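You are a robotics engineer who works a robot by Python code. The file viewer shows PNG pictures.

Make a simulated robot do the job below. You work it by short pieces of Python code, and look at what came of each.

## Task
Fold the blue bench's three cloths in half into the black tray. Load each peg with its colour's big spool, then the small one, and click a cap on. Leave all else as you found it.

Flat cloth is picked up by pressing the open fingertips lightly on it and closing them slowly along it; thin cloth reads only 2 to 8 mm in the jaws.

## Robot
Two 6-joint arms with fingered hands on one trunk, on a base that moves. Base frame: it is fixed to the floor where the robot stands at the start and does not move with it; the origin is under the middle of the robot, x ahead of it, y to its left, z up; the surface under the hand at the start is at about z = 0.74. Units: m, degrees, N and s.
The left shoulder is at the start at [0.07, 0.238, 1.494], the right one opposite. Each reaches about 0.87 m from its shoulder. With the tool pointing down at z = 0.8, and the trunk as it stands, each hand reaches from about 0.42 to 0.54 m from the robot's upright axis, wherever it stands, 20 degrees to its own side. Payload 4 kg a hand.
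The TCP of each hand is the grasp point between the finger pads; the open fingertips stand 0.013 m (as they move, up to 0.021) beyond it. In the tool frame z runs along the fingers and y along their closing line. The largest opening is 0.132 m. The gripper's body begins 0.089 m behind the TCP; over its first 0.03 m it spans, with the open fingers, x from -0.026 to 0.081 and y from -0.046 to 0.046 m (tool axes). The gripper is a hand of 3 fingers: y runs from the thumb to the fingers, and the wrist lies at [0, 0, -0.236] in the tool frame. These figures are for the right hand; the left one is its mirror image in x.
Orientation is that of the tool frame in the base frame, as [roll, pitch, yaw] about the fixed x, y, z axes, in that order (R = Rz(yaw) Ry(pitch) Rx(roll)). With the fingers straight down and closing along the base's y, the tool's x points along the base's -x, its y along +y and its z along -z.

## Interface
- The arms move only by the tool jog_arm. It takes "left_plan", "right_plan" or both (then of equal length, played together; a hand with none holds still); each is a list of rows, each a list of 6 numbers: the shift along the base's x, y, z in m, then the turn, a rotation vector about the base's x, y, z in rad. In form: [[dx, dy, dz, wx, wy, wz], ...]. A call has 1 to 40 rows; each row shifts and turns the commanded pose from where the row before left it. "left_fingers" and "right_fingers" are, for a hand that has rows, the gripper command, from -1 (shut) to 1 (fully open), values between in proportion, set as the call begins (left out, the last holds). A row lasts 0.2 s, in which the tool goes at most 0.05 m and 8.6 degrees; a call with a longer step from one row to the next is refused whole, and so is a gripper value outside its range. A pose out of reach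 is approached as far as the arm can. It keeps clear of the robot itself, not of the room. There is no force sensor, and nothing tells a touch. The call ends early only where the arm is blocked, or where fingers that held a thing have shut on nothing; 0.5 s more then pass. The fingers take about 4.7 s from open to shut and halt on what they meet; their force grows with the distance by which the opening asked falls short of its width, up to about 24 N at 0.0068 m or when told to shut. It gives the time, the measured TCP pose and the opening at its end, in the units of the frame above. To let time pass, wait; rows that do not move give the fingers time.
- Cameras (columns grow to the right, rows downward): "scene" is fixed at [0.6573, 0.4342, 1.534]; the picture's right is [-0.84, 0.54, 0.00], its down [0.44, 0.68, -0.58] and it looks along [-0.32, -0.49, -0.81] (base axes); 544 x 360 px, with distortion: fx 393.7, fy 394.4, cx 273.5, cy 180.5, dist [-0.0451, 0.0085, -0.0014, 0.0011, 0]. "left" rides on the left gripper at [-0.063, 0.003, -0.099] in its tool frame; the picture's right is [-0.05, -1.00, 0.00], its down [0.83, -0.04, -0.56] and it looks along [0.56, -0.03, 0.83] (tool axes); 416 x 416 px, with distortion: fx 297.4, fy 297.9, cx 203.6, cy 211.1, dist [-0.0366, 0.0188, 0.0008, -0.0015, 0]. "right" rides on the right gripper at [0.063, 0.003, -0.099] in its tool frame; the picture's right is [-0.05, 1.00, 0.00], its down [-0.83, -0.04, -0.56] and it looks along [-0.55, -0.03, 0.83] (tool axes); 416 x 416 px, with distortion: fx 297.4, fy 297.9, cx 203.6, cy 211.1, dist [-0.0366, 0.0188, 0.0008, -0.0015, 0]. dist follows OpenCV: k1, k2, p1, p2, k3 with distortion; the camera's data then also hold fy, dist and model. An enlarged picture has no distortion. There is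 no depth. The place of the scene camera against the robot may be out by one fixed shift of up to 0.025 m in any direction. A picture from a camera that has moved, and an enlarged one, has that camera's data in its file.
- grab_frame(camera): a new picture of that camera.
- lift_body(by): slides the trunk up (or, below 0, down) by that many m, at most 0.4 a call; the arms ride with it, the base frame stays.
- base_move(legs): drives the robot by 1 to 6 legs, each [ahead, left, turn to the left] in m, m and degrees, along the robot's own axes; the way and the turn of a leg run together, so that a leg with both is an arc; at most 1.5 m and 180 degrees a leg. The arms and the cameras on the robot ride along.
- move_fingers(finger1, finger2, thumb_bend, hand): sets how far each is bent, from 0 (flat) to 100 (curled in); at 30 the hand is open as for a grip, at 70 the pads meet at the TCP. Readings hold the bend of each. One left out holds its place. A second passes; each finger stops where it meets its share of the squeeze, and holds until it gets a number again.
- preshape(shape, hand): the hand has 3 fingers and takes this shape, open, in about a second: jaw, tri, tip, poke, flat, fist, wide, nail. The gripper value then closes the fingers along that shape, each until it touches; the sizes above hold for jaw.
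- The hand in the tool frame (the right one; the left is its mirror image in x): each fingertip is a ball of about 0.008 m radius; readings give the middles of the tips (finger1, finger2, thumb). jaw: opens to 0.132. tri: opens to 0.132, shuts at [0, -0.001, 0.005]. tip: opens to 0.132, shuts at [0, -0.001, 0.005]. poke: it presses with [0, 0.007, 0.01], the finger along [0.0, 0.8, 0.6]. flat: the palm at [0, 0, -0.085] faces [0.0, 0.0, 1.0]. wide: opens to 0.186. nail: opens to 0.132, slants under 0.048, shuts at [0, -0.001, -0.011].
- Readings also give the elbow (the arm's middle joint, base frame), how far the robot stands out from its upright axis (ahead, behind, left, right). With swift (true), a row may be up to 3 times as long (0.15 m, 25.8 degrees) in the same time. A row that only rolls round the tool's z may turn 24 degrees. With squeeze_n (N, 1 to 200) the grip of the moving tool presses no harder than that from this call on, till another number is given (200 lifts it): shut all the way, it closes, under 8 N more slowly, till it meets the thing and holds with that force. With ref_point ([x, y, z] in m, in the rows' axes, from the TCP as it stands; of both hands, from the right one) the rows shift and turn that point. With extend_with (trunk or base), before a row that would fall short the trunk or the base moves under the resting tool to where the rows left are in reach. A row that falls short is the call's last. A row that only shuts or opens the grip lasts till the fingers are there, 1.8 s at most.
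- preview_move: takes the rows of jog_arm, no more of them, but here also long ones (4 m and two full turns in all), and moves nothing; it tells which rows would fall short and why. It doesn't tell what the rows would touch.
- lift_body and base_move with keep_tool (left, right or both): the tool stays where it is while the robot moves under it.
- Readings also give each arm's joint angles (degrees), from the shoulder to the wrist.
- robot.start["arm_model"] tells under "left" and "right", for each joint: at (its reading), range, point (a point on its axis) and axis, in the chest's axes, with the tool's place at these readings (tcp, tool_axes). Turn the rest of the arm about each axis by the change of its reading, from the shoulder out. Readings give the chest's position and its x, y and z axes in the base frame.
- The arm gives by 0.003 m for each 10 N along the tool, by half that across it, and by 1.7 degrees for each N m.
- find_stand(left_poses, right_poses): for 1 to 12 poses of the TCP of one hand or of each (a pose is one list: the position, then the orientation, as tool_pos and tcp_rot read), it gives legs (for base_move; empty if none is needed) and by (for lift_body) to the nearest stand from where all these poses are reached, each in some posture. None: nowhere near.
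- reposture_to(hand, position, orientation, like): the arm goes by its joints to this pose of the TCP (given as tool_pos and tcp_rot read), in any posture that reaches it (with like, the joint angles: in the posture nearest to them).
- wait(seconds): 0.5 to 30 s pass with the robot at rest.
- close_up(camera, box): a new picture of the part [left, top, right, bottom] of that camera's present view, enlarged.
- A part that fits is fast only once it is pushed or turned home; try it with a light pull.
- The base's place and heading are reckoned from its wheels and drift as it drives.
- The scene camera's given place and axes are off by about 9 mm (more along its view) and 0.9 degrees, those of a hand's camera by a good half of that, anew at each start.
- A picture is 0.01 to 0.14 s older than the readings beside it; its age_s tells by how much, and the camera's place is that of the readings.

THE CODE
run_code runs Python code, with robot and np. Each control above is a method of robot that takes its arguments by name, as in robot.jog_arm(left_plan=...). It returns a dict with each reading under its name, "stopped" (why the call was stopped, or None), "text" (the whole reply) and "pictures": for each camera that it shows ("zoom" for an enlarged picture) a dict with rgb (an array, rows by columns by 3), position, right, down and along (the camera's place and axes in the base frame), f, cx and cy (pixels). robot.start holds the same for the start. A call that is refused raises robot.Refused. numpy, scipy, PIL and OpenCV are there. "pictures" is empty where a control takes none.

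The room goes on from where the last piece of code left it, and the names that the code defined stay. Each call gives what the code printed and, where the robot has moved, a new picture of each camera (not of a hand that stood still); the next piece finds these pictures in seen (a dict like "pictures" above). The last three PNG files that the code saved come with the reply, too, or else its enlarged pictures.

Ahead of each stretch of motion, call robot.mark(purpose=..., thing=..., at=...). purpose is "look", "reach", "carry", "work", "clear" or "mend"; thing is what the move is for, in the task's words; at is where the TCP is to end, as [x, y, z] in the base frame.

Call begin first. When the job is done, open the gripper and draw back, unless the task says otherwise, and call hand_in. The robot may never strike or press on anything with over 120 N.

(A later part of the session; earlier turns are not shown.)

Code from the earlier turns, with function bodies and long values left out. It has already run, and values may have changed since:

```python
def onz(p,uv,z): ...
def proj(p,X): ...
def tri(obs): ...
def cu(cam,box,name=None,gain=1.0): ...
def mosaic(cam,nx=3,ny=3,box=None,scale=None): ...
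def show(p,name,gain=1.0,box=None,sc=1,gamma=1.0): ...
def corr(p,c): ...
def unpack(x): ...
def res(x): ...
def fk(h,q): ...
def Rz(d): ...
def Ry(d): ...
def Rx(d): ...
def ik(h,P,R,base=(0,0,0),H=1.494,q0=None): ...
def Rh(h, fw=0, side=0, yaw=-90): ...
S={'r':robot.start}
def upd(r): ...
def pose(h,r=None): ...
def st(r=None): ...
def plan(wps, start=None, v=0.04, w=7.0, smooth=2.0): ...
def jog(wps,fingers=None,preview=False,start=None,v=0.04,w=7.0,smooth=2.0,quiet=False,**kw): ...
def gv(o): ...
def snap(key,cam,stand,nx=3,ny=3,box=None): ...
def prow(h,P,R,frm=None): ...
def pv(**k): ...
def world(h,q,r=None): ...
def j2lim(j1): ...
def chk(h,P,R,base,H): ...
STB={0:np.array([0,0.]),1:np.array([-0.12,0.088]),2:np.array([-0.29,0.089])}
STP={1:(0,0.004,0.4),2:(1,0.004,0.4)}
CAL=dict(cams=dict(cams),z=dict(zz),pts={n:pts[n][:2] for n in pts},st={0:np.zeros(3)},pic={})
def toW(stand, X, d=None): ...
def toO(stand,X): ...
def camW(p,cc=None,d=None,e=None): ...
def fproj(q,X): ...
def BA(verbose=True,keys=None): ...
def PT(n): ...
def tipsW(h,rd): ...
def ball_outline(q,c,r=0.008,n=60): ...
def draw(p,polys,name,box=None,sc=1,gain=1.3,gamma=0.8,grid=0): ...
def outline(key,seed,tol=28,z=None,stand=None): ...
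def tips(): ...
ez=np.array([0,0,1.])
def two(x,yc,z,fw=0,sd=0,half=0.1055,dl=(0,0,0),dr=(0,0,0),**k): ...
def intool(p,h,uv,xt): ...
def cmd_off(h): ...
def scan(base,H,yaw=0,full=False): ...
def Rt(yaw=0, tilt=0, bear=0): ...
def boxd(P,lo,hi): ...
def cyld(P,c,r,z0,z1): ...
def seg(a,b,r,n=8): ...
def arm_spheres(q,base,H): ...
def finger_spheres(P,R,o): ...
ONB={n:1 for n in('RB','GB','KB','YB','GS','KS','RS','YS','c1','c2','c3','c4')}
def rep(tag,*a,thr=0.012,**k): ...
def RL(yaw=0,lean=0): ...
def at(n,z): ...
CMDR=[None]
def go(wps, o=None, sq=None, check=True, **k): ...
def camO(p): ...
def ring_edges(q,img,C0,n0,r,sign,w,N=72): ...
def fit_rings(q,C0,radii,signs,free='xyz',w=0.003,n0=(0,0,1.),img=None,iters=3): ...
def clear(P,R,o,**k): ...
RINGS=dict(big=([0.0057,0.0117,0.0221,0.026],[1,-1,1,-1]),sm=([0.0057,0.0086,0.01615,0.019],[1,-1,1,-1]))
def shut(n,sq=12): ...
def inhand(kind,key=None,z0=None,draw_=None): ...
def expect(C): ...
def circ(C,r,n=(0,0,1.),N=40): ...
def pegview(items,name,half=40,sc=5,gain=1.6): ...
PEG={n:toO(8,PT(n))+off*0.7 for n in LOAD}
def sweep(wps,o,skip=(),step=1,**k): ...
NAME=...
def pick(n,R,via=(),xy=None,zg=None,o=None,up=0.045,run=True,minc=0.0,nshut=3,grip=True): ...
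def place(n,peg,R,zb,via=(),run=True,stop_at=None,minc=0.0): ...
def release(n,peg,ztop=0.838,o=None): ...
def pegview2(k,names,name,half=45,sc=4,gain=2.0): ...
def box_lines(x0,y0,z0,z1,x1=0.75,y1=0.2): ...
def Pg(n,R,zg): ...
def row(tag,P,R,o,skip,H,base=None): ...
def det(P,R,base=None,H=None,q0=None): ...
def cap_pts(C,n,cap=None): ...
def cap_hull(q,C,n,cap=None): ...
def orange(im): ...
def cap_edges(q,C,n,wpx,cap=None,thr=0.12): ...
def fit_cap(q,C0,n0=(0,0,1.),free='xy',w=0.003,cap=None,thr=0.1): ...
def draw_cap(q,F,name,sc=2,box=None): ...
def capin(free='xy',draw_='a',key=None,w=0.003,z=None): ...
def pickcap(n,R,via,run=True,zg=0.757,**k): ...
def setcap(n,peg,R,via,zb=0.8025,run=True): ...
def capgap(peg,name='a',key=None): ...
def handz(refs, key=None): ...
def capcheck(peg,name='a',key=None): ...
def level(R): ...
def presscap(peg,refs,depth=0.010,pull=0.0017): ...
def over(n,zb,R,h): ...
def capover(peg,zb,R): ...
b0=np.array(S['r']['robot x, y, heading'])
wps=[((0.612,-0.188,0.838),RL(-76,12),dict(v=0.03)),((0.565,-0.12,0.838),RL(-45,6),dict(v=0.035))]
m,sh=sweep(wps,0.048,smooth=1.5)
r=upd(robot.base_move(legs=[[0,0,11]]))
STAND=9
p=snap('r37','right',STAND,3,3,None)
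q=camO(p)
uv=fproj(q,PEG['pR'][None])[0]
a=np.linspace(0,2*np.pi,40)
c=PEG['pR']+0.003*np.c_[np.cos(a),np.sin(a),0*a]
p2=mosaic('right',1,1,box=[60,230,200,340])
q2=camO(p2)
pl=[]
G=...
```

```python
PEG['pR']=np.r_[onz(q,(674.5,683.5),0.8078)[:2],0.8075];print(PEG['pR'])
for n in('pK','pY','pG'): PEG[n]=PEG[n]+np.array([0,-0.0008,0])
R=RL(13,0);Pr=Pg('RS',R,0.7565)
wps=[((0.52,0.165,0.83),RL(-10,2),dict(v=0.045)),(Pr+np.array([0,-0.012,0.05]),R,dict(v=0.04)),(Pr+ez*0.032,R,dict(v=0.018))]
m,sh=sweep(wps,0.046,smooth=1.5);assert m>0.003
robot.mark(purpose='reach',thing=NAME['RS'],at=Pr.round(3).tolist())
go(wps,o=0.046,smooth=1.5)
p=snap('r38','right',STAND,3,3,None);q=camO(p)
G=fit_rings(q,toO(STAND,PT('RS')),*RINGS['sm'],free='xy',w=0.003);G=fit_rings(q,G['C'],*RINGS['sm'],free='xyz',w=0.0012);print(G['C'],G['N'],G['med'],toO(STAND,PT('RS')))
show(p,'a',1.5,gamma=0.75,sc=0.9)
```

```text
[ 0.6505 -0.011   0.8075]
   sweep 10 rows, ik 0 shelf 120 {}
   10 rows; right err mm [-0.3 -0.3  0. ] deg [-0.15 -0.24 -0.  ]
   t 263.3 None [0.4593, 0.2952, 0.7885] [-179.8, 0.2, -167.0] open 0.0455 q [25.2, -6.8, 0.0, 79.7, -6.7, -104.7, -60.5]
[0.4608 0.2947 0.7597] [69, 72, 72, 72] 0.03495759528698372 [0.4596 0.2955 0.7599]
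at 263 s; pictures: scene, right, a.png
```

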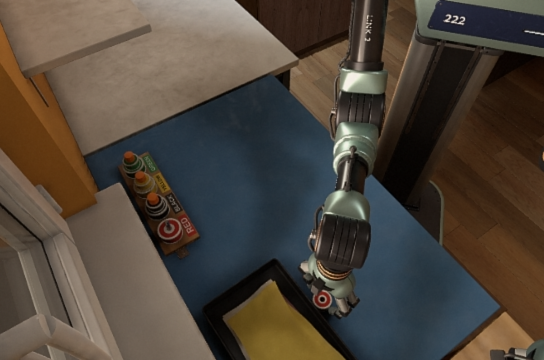

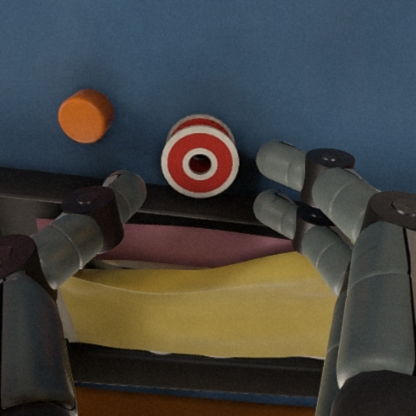

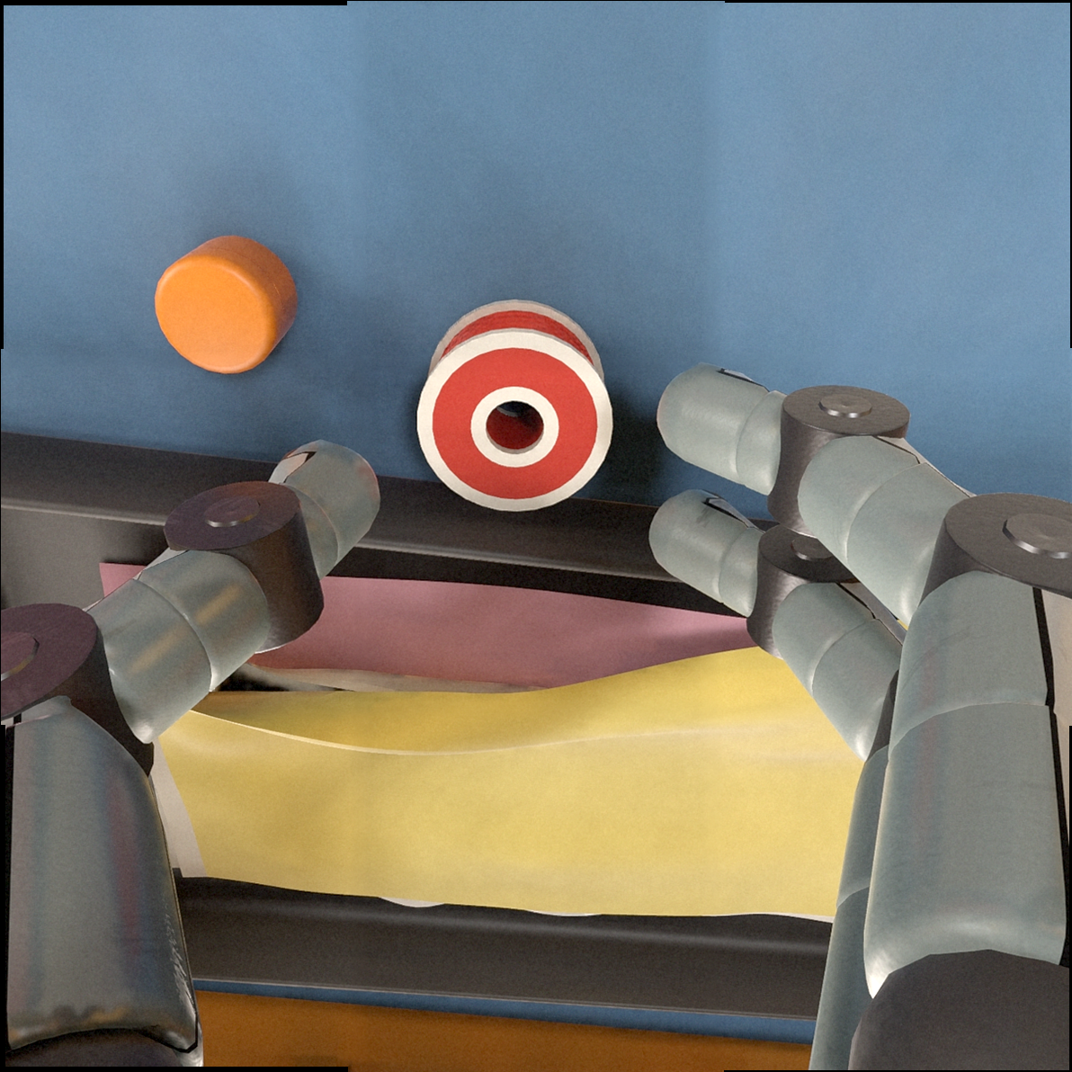

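```python
show(p,'b',2.6,box=[380,480,860,720],sc=2,gamma=0.8)
for uv in((0,432),(400,478),(650,505)): print('foot',onz(q,np.array(uv)/0.9,0.74))
for z in(0.760,0.765):
  for uv in((0,499),(400,541),(660,571)): print('rim',z,onz(q,np.array(uv)/0.9,z))
F4=fit_cap(q,np.r_[toO(STAND,PT('c4'))[:2],0.7573],free='xy',w=0.003);print('c4',F4['C'],F4['N'],F4['med'],toO(STAND,PT('c4')))
Pr=np.r_[0.4600,0.2938,0.7565];Fs=finger_spheres(Pr,R,0.046);Fs=Fs[Fs[:,2]-Fs[:,3]<0.768];print(np.c_[Fs,Fs[:,0]+Fs[:,3]].round(4))
```

```text
foot [0.4925 0.1822 0.74  ]
foot [0.4874 0.272  0.74  ]
foot [0.4836 0.3314 0.74  ]
rim 0.76 [0.4963 0.1925 0.76  ]
rim 0.76 [0.4913 0.2752 0.76  ]
rim 0.76 [0.4885 0.3323 0.76  ]
rim 0.765 [0.4927 0.196  0.765 ]
rim 0.765 [0.4878 0.2755 0.765 ]
rim 0.765 [0.4852 0.3305 0.765 ]
c4 [0.4507 0.2368 0.7573] 120 0.07199566778587724 [0.4504 0.2369 0.7561]
[[0.4413 0.3213 0.7515 0.0085 0.4498]
 [0.4398 0.3281 0.76   0.0085 0.4483]
 [0.4382 0.3349 0.7685 0.0085 0.4467]
 [0.4382 0.3349 0.7685 0.01   0.4482]
 [0.4377 0.337  0.776  0.01   0.4477]
 [0.4647 0.3267 0.7515 0.0085 0.4732]
 [0.4632 0.3335 0.76   0.0085 0.4717]
 [0.4616 0.3403 0.7685 0.0085 0.4701]
 [0.4616 0.3403 0.7685 0.01   0.4716]
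 [0.4611 0.3424 0.776  0.01   0.4711]
 [0.4672 0.2626 0.7525 0.009  0.4762]
 [0.4679 0.2594 0.7625 0.009  0.4769]
 [0.4687 0.2562 0.7725 0.009  0.4777]
 [0.4687 0.2562 0.7725 0.0105 0.4792]]
at 263 s; pictures: b.png
```

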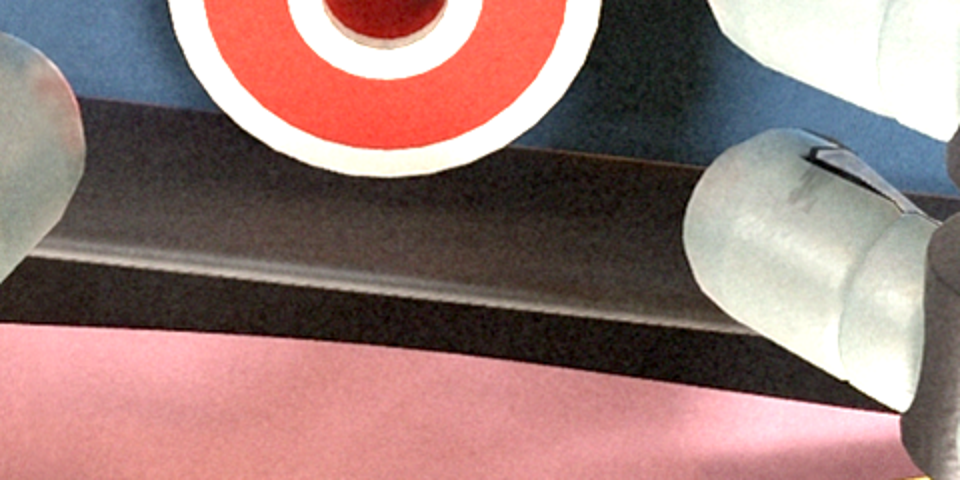

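```python
Pr=np.r_[0.4600,0.2933,0.7568]
robot.mark(purpose='reach',thing=NAME['RS'],at=Pr.round(3).tolist())
go([(Pr+ez*0.018,R,dict(v=0.015)),(Pr,R,dict(v=0.011))],smooth=1.5)
shut(2);ONB['RS']=0;expect(G['C']);F=inhand('sm',draw_='a')
P0,R0=CMDR[0]
via=[(P0+np.array([-0.001,-0.001,0.03]),R0,dict(v=0.018)),((0.53,0.17,0.825),RL(8,0),dict(v=0.042)),((0.615,0.035,0.838),RL(2,0),dict(v=0.042))]
place('RS','pR',RL(0,0),0.7785,via=via,run=False)
```

```text
5 rows; right err mm [-0.1 -0.5  0. ] deg [-0.15 -0.24 -0.  ]
   t 264.6 None [0.4599, 0.2928, 0.7568] [-179.8, 0.2, -167.0] open 0.0455 q [24.3, -6.2, 0.0, 75.4, -6.0, -99.5, -60.2]
   shut t 266.2 None [0.46, 0.2928, 0.7568] [-179.8, 0.2, -167.0] open 0.029 [[0.0121, 0.0233, 0.0042], [-0.0122, 0.0229, 0.0043], [0.0002, -0.023, 0.0041]]
   in hand: top centre (tool) [-0.0014  0.0019 -0.0037] world [0.461  0.295  0.7605] tilt deg [-0.2  1. ] N [72, 72, 62, 72] res 0.032
   sweep 18 rows, ik 0 shelf 100 {'tray': (4, 0), 'pK': (7, 17)}
at 266 s; pictures: scene, right, a.png
```

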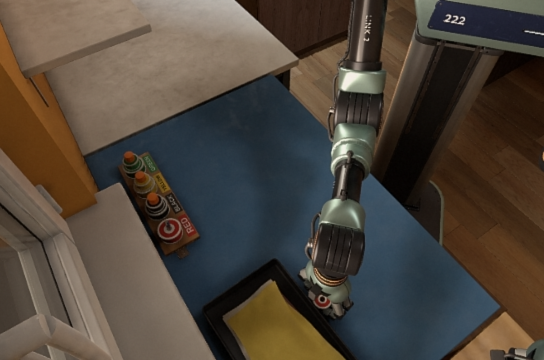

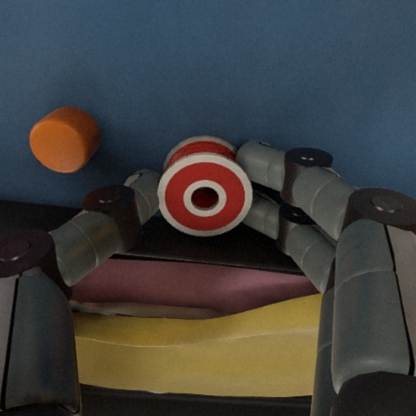

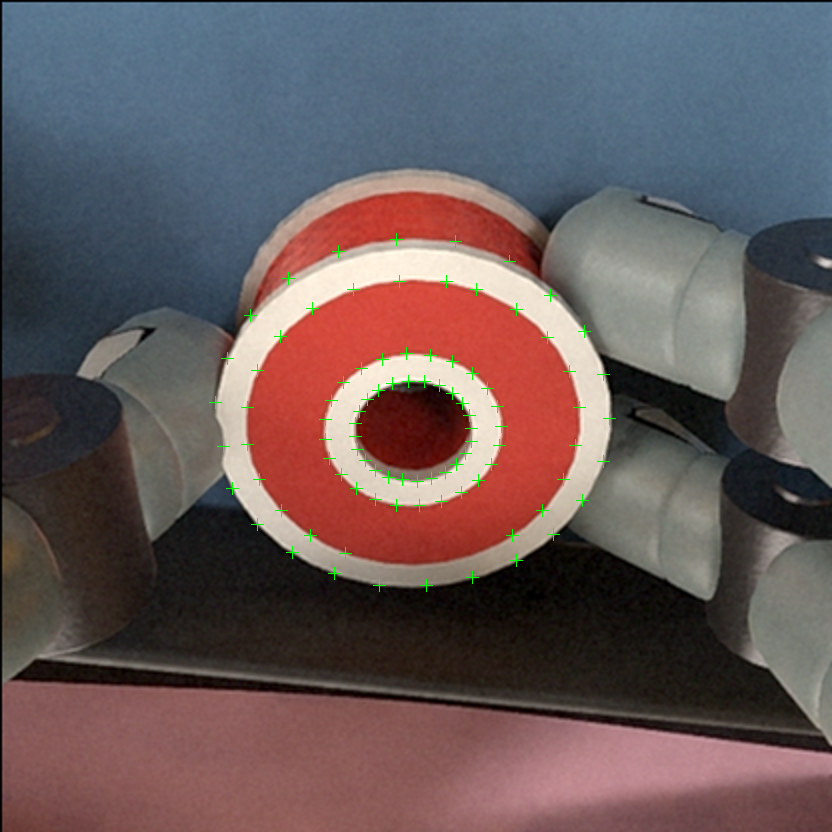

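```python
R1=RL(13,0)
via=[(P0+np.array([-0.001,-0.001,0.038]),R0,dict(v=0.018)),((0.53,0.17,0.828),R1,dict(v=0.042)),((0.615,0.035,0.838),R1,dict(v=0.042))]
place('RS','pR',R1,0.7785,via=via)
```

```text
sweep 18 rows, ik 0 shelf 100 {'tray': (4, 0)}
   18 rows; right err mm [ 0.1 -0.3 -0.6] deg [-0.05 -0.22 -0.  ]
   t 270.2 None [0.6502, -0.0136, 0.7942] [-179.9, 0.2, -167.0] open 0.029 q [20.8, 41.5, 0.0, 67.8, 38.3, -93.4, -76.3]
   in hand: top centre (tool) [-0.0013  0.002  -0.004 ] world [ 0.651  -0.0113  0.7982] tilt deg [0.8 0.7] N [37, 71, 71, 68] res 0.05
   top vs peg [ 0.0005 -0.0003 -0.0093]
at 270 s; pictures: scene, right, a.png
```

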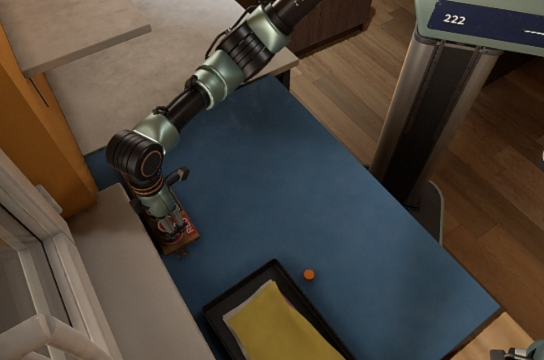

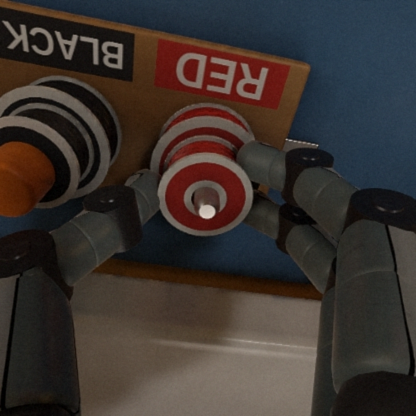

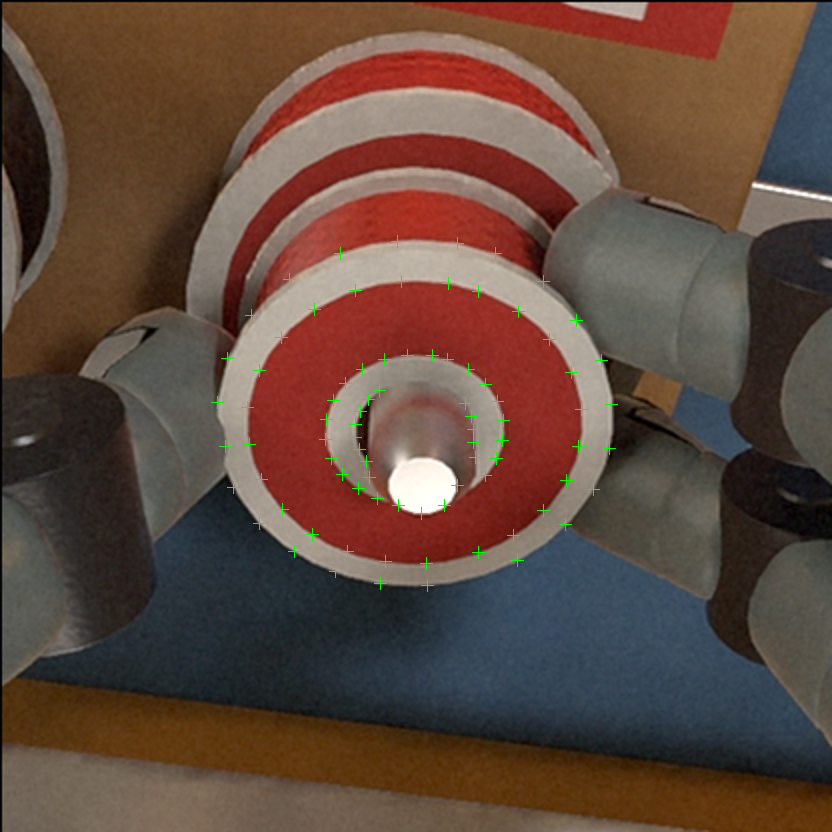

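```python
release('RS','pR',ztop=0.829,o=0.041)
p=snap('r39','right',STAND,1,1,[163,125,243,205]);q=camO(p)
PEG['pR']=np.array([0.6507,-0.0107,0.8075]);a=np.linspace(0,2*np.pi,40);c=PEG['pR']+ez*0.0003+0.003*np.c_[np.cos(a),np.sin(a),0*a]
draw(p,[(fproj(q,c),'cyan')],'c',sc=1.5,gain=1.2)
via=[((0.615,0.035,0.829),R1,dict(v=0.04)),((0.50,0.175,0.815),R1,dict(v=0.045))]
F=pickcap('c4',R1,via,zg=0.7572,xy=(0.4507-0.0009,0.2368-0.002))
```

```text
sweep 6 rows, ik 0 shelf 101 {'pK': (7, 0)}
   6 rows; right err mm [ 0.3 -0.4 -0.7] deg [ 0.02 -0.1   0.  ]
   t 272.9 None [0.6504, -0.0137, 0.8283] [-180.0, 0.1, -167.0] open 0.0403 q [21.1, 44.1, 0.0, 72.4, 40.9, -97.8, -74.1]
   on peg [ 0.6505 -0.0111  0.7963] [ 0.     -0.0001 -0.0112] [38, 69, 72, 68] 0.055
   sweep 13 rows, ik 0 shelf 107 {'table': (4, 12)}
   13 rows; right err mm [-0.5  0.   0.5] deg [-0.07 -0.12  0.1 ]
   t 276.0 None [0.4493, 0.2348, 0.7577] [-179.9, 0.1, -166.9] open 0.0339 q [15.5, -1.4, 0.0, 88.5, -1.6, -103.8, -61.8]
   shut t 277.5 None [0.4494, 0.2347, 0.7579] [-179.9, 0.1, -167.0] open 0.014 [[0.0123, 0.0109, 0.0041], [-0.0125, 0.0125, 0.006], [0.0006, -0.0144, 0.0031]]
   cap top (tool) [-0.002   0.0012  0.0006] world [0.4511 0.2363 0.7573] tilt [0. 0.] N 74 res 0.097
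at 278 s; pictures: scene, right, b.png, c.png, a.png
```

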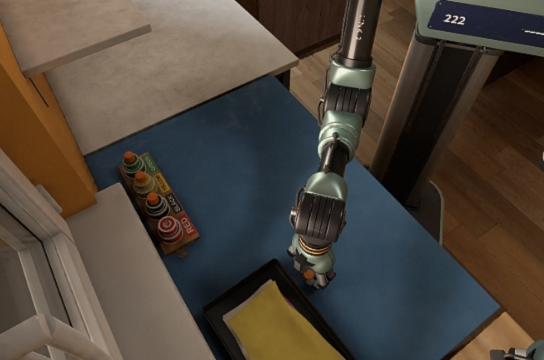

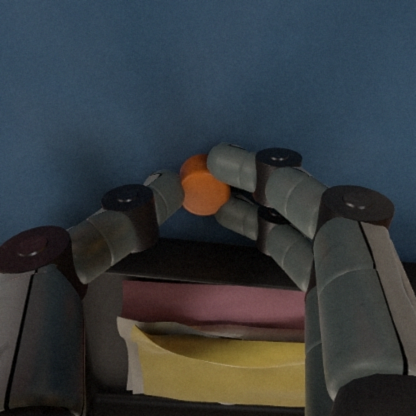

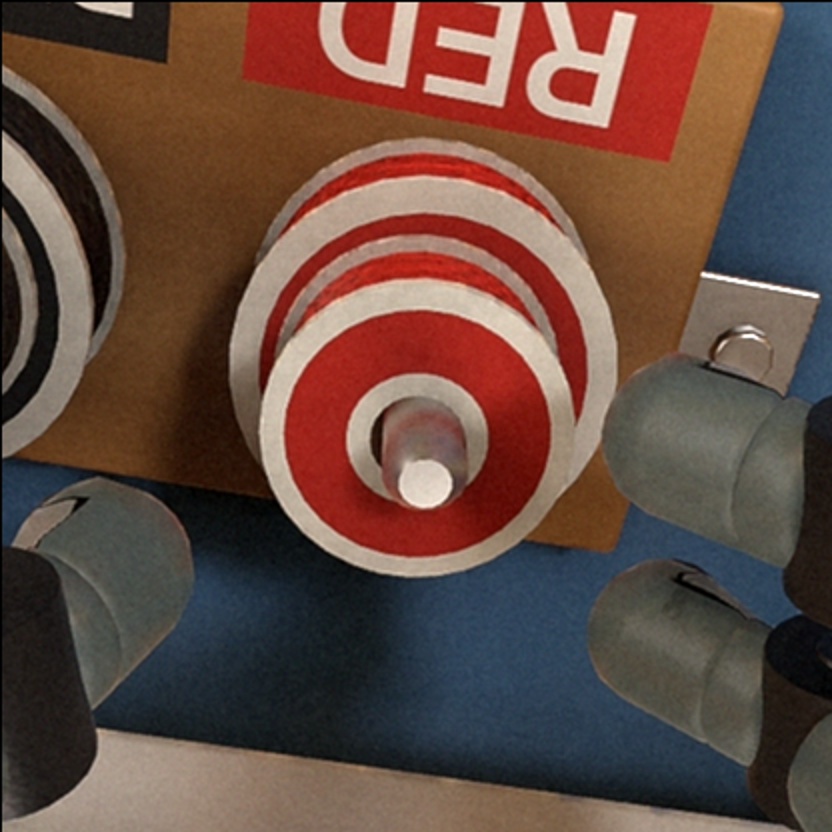

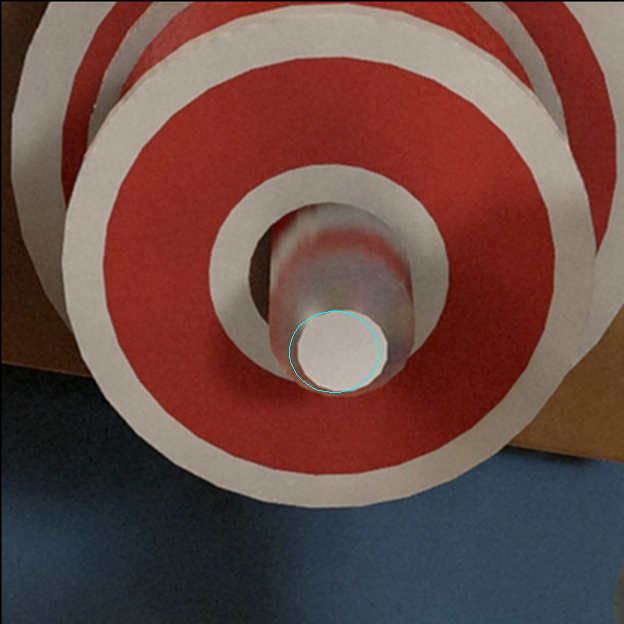

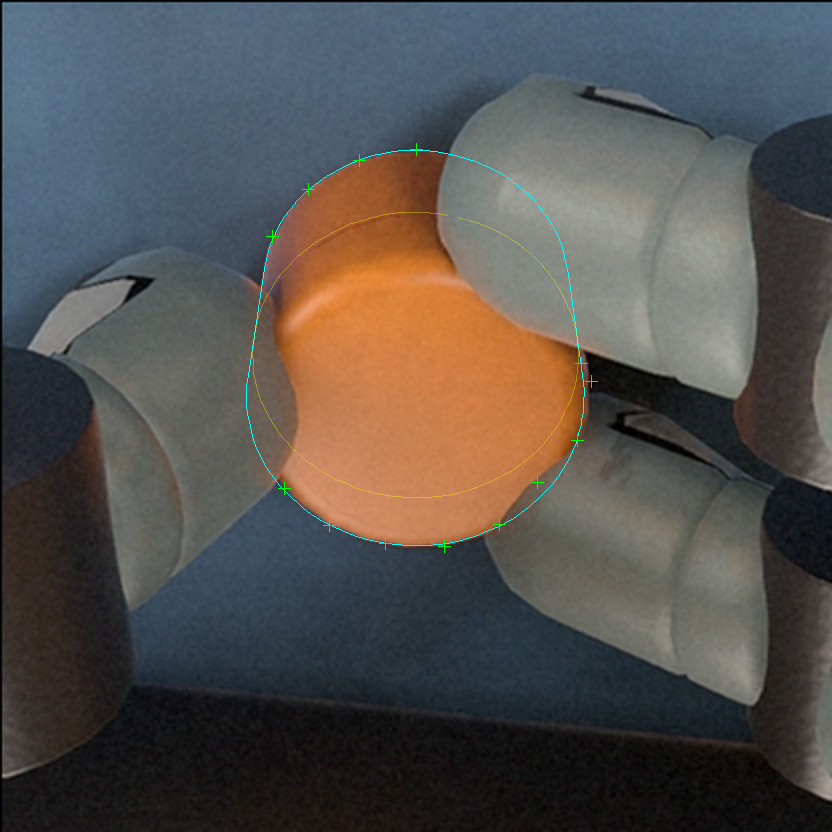

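```python
G=capin('xyt',draw_=None,w=0.0015)
pc=snap('r40','right',STAND,2,1,[70,250,330,416]);show(pc,'c',1.5,gamma=0.75,sc=1.3)
PEG['pR']=np.array([0.6506,-0.0103,0.8075]);COMP=np.array([-0.0002,0.0003,0])
P0,R0=CMDR[0]
via=[(P0+np.array([0,-0.001,0.036]),R0,dict(v=0.02)),((0.53,0.14,0.825),R1,dict(v=0.042)),((0.615,0.03,0.836),R1,dict(v=0.042))]
wps=via+[(capover('pR',0.819,R1),R1,dict(v=0.035)),(capover('pR',0.812,R1),R1,dict(n=1.5))]
m,sh=sweep(wps,0.014,skip=('pR',),smooth=1.5);assert m>0 and sh>0.012
robot.mark(purpose='carry',thing='cap',at=capover('pR',0.8025,R1).round(3).tolist())
go(wps,smooth=1.5)
F=capin('xy',key='rr0',w=0.002)
p=mosaic('right',1,1,box=[133,85,273,225]);q=camO(p);rs,sg=RINGS['sm']
H_=fit_rings(q,np.r_[PEG['pR'][:2],0.7962],rs[1:3],sg[1:3],free='xy',w=0.0012);print(H_['C'],H_['N'],H_['med'])
```

```text
cap top (tool) [-0.0021  0.0014  0.0006] world [0.4511 0.2366 0.7573] tilt [-0.1  1.3] N 72 res 0.042
   sweep 13 rows, ik 0 shelf 101 {}
   13 rows; right err mm [-0.1 -0.4 -0.4] deg [ 0.02 -0.1   0.  ]
   t 280.4 None [0.6486, -0.0121, 0.8292] [-180.0, 0.1, -167.0] open 0.014 q [20.9, 44.1, 0.0, 73.0, 41.0, -98.0, -73.7]
   cap top (tool) [-0.0021  0.0014  0.0006] world [ 0.6503 -0.0102  0.8286] tilt [ 0.  -0.1] N 64 res 0.036
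[ 0.6505 -0.0119  0.7962] [27, 32] 0.030987925381267822
at 280 s; pictures: scene, right, c.png, a.png
```

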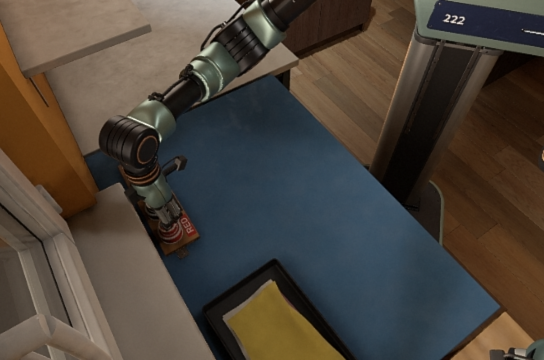

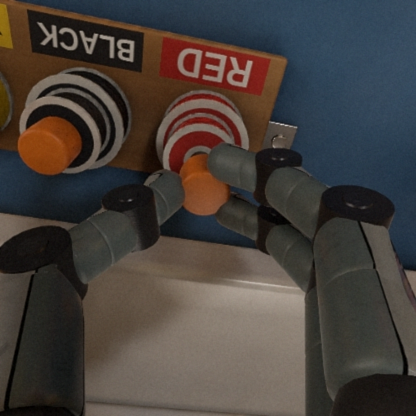

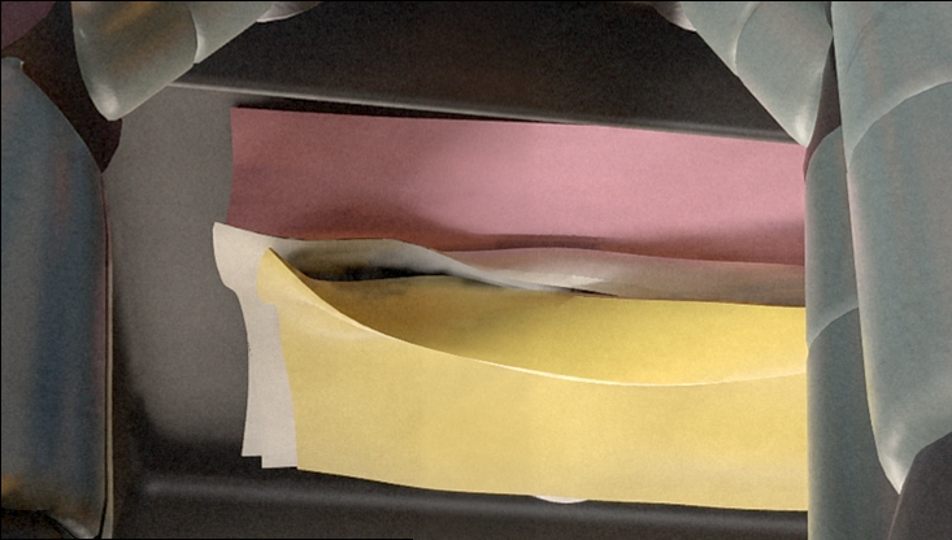

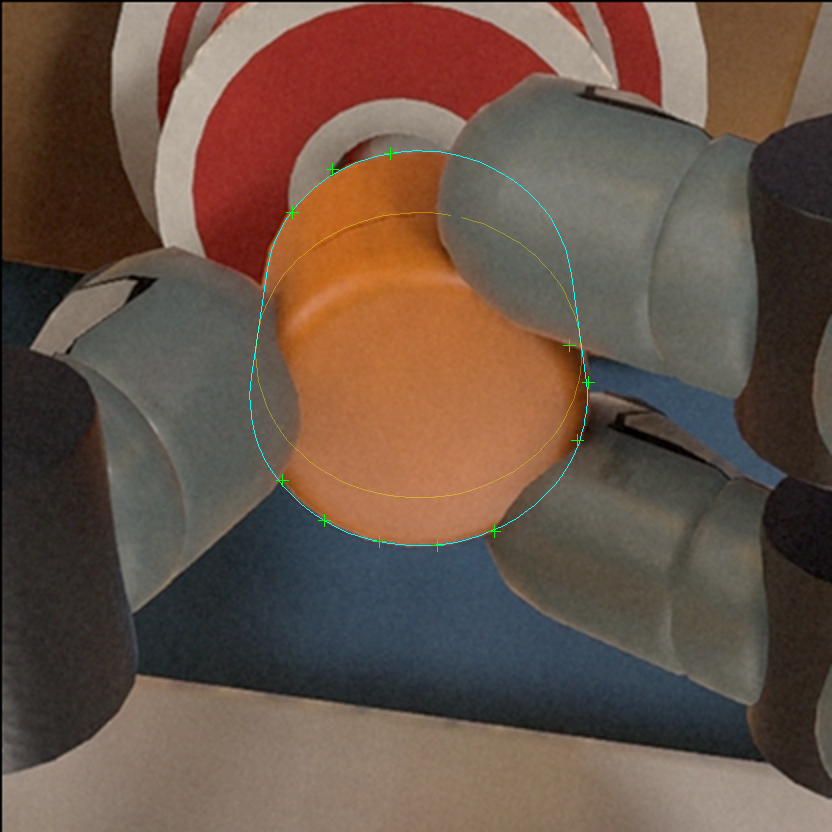

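```python
P,R=CMDR[0];z0=pose('right')[0][2]
P1=P+np.array([0.0002,-0.0006,-0.003]);P2=P1+np.array([0,0,-0.0075]);P3=np.r_[P1[:2],P[2]-0.0227]
robot.mark(purpose='work',thing='cap',at=np.r_[P1[:2],0.815].round(3).tolist())
go([(P1,R,dict(v=0.004)),(P2,R,dict(v=0.004)),(P3,R,dict(v=0.003))],smooth=1.0)
z1=pose('right')[0][2];F=capin('xy',draw_='b',w=0.002,key='rr1');s1=handz([('pK','sm')])
print('went in',round((z0-z1)*1e3,1),'force ~',round((z1-CMDR[0][0][2]+0.0004)/0.0003),S['r']['right_fingertips'])
```

```text
8 rows; right err mm [-0.3 -0.4  7.4] deg [ 0.02 -0.51 -0.  ]
   t 282.3 None [0.6486, -0.0127, 0.8143] [-179.9, 0.5, -167.0] open 0.014 q [20.8, 42.8, 0.0, 70.5, 39.6, -95.7, -75.0]
   cap top (tool) [-0.003   0.0013  0.0006] world [ 0.6513 -0.0107  0.8137] tilt [-0.4 -0.1] N 56 res 0.068
     pK [ 0.6507 -0.0809  0.7963] [61, 53, 46] 0.122
   hand z told 0.8143 seen [0.8141] cmd 0.8069
went in 14.9 force ~ 26 [[0.0123, 0.0109, 0.0041], [-0.0124, 0.0128, 0.0037], [0.0006, -0.0144, 0.0031]]
at 282 s; pictures: scene, right, b.png
```

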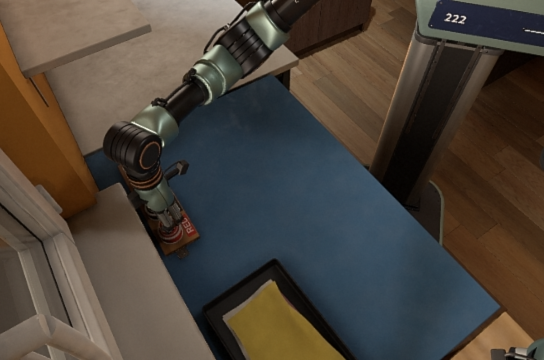

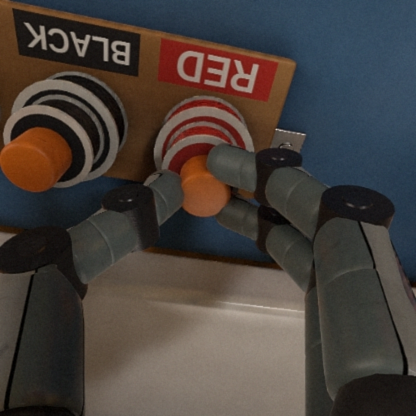

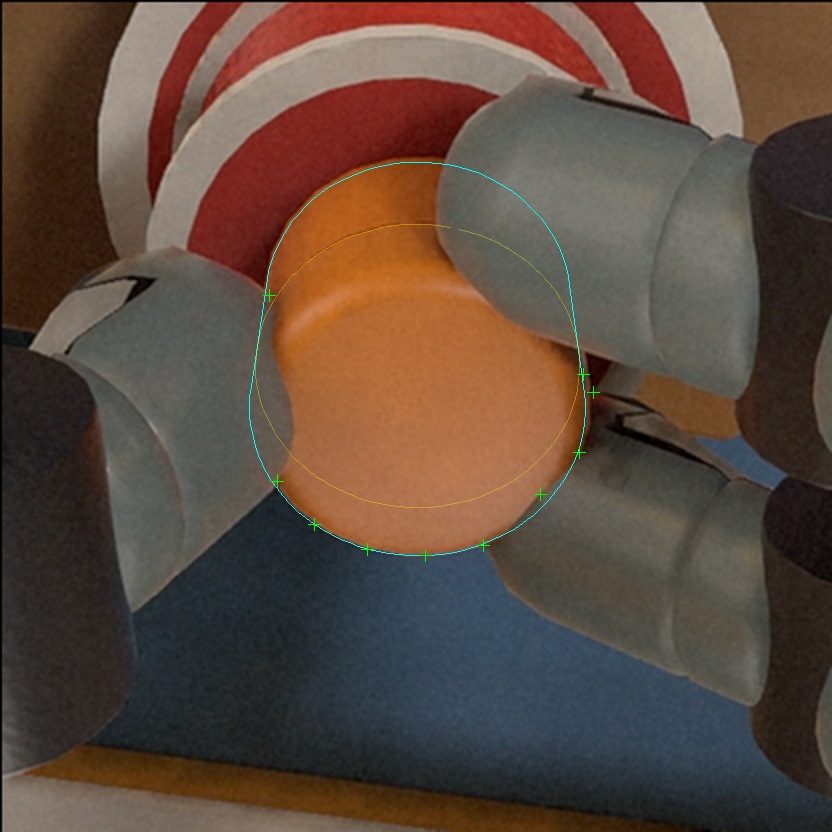

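```python
robot.mark(purpose='work',thing='cap',at=np.r_[P1[:2],0.8178].round(3).tolist())
go([(np.r_[P1[:2],0.8178],R,dict(v=0.004))],smooth=1.0)
F=capin('xy',draw_='a',w=0.002,key='rr2');s2=handz([('pK','sm')])
```

```text
4 rows; right err mm [-0.2 -0.5 -2. ] deg [-0. -0.  0.]
   t 283.4 None [0.6487, -0.0128, 0.8158] [-180.0, 0.0, -167.0] open 0.0133 q [20.7, 43.2, 0.0, 71.3, 40.2, -96.4, -74.5]
   cap top (tool) [-0.002   0.0014  0.0006] world [ 0.6504 -0.011   0.8152] tilt [ 0.1 -0.1] N 43 res 0.041
     pK [ 0.6507 -0.0809  0.7964] [65, 53, 45] 0.127
   hand z told 0.8158 seen [0.8155] cmd 0.8178
at 283 s; pictures: scene, a.png
```

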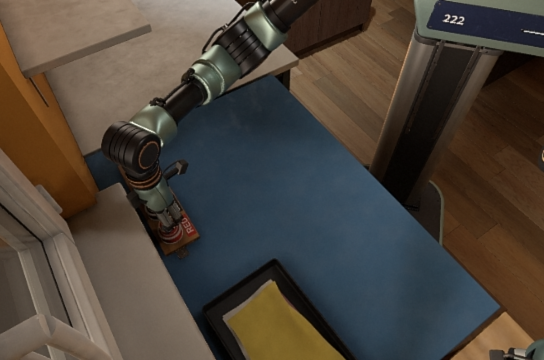

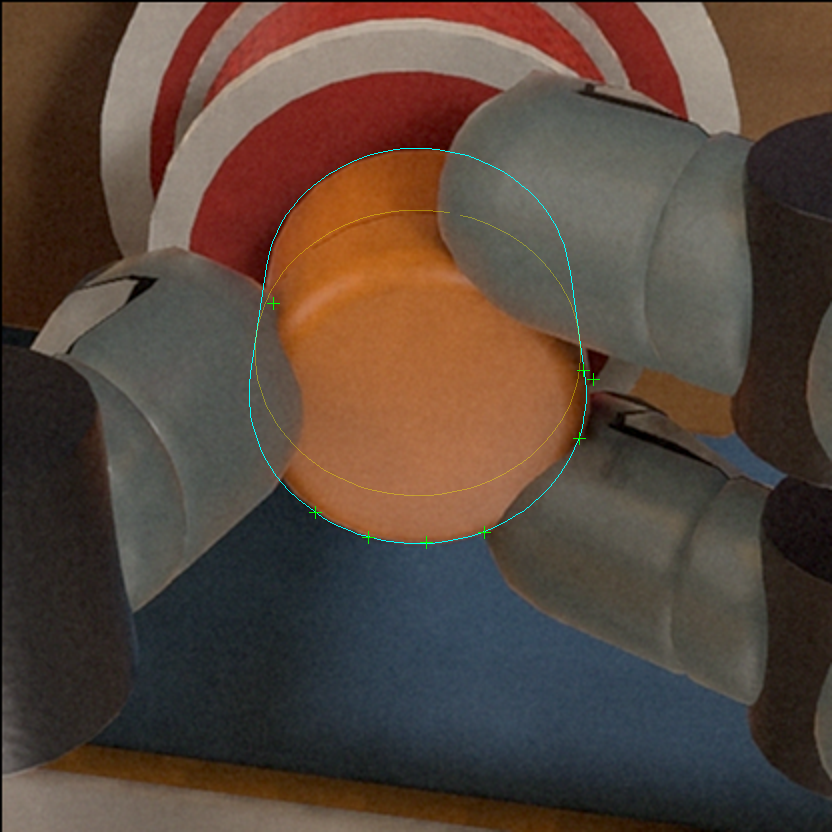

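```python
release('c4','pR',ztop=0.838,o=0.034)
capcheck('pR','c',key='rr4')
wps=[((0.60,0.045,0.862),RL(13,3),dict(v=0.03)),((0.50,0.24,0.905),RL(13,8),dict(v=0.04))]
sweep(wps,0.08,smooth=1.5)
for P_,R_ in(((0.50,0.24,0.905),RL(13,8)),((0.48,0.27,0.90),RL(10,8)),((0.47,0.28,0.89),RL(5,8))): rep('end',np.array(P_),R_,0.132)
```

```text
sweep 6 rows, ik 0 shelf 99 {}
   6 rows; right err mm [ 0.2 -0.7 -0.4] deg [-0.07 -0.12 -0.  ]
   t 285.9 None [0.6491, -0.013, 0.8376] [-179.9, 0.1, -167.0] open 0.0357 q [21.1, 44.8, 0.0, 73.9, 41.6, -99.0, -73.2]
   cap top [ 0.6519 -0.0102  0.8116] [0.0013 0.0001 0.0041] 60 0.027
   sweep 10 rows, ik 19.3 shelf 101 {}
end q [  24.7    2.3   99.5   -1.9 -115.   -63.5] e 19.3 shelf 336 {}
end q [  25.6   -5.2   97.8  -10.6 -115.   -62. ] e 13.2 shelf 364 {}
end q [  25.4   -8.    96.9  -13.9 -115.   -57.4] e 6.0 shelf 373 {}
at 286 s; pictures: scene, right, b.png, c.png
```

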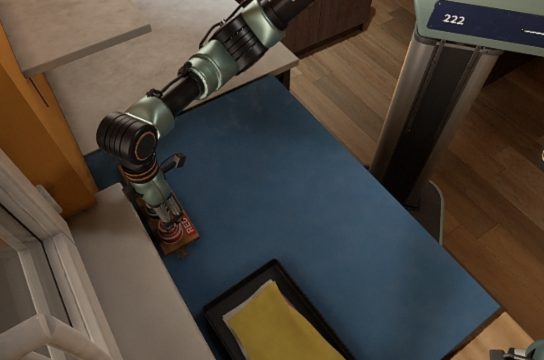

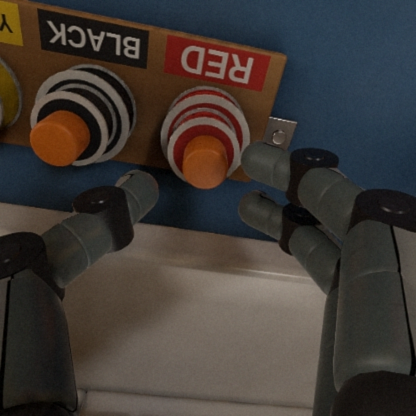

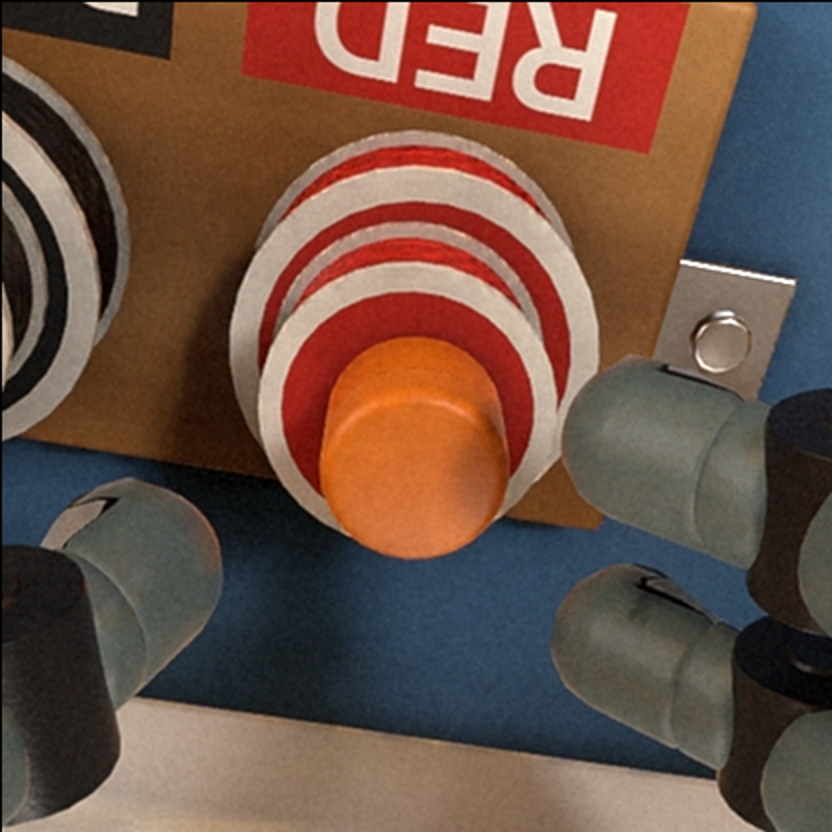

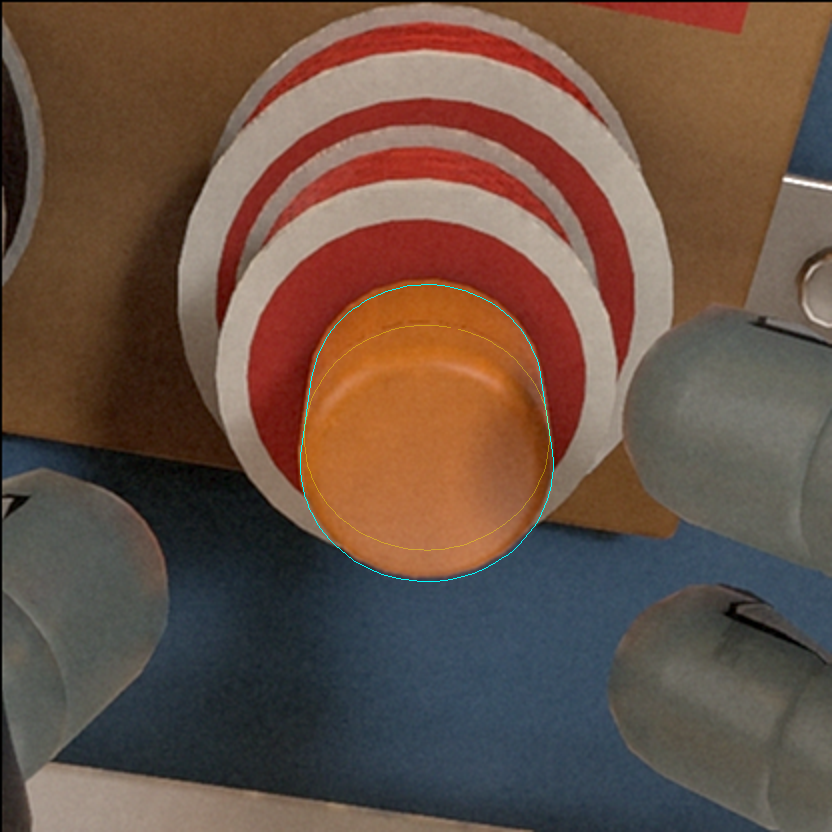

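```python
for P_,R_ in(((0.47,0.24,0.885),RL(13,12)),((0.47,0.25,0.89),RL(15,14)),((0.48,0.25,0.895),RL(20,15))): rep('end',np.array(P_),R_,0.132)
Pe,Re=np.array([0.47,0.25,0.89]),RL(15,14)
wps=[((0.605,0.035,0.862),RL(13,4),dict(v=0.028)),(Pe,Re,dict(v=0.035))]
m,sh=sweep(wps,0.08,smooth=2.0)
W=[dict(right=(np.array(w[0],float),w[1]),**w[2]) for w in wps]
rows,_=plan(W,{'right':CMDR[0]},0.04,7.0,2.0);rows=np.round(rows['right'],6).tolist()
t=robot.preview_move(right_plan=rows)['text'];print(len(rows),t)
assert 'every row' in t and m>0.005
robot.mark(purpose='clear',thing='cap',at=Pe.tolist())
r=upd(robot.jog_arm(right_plan=rows,left_plan=[[0]*6]*len(rows),right_fingers=1,left_fingers=1,squeeze_n=200));CMDR[0]=(Pe,Re)
print(r['stopped'],r['time_s'],r['right_tool_pos'],r['right_opening'],r['left_tool_pos'],r['left_opening'])
p=snap('r41','right',STAND,3,3,None);show(p,'a',1.4,gamma=0.8,sc=0.9)
s=mosaic('scene',3,2,box=[90,120,420,360]);show(s,'b',1.5,gamma=0.8,sc=0.8)
```

```text
end q [  18.5   -3.5  107.3  -10.  -115.   -66. ] e 0.0 shelf 361 {}
end q [  18.5   -5.7  107.7  -12.9 -113.3  -68.9] e 0.0 shelf 368 {}
end q [  19.2   -3.5  107.7   -9.6 -112.8  -72.8] e 0.0 shelf 361 {}
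   sweep 12 rows, ik 0 shelf 100 {}
12 every row is in reach
right fingertips at the last pose, as now bent (base frame): [[0.453, 0.271, 0.882], [0.476, 0.276, 0.888], [0.478, 0.225, 0.886]]
None 289.4 [0.47, 0.2499, 0.8891] 0.1319 [0.3581, 0.596, 0.8847] 0.1319
at 289 s; pictures: scene, right, left, a.png, b.png
```

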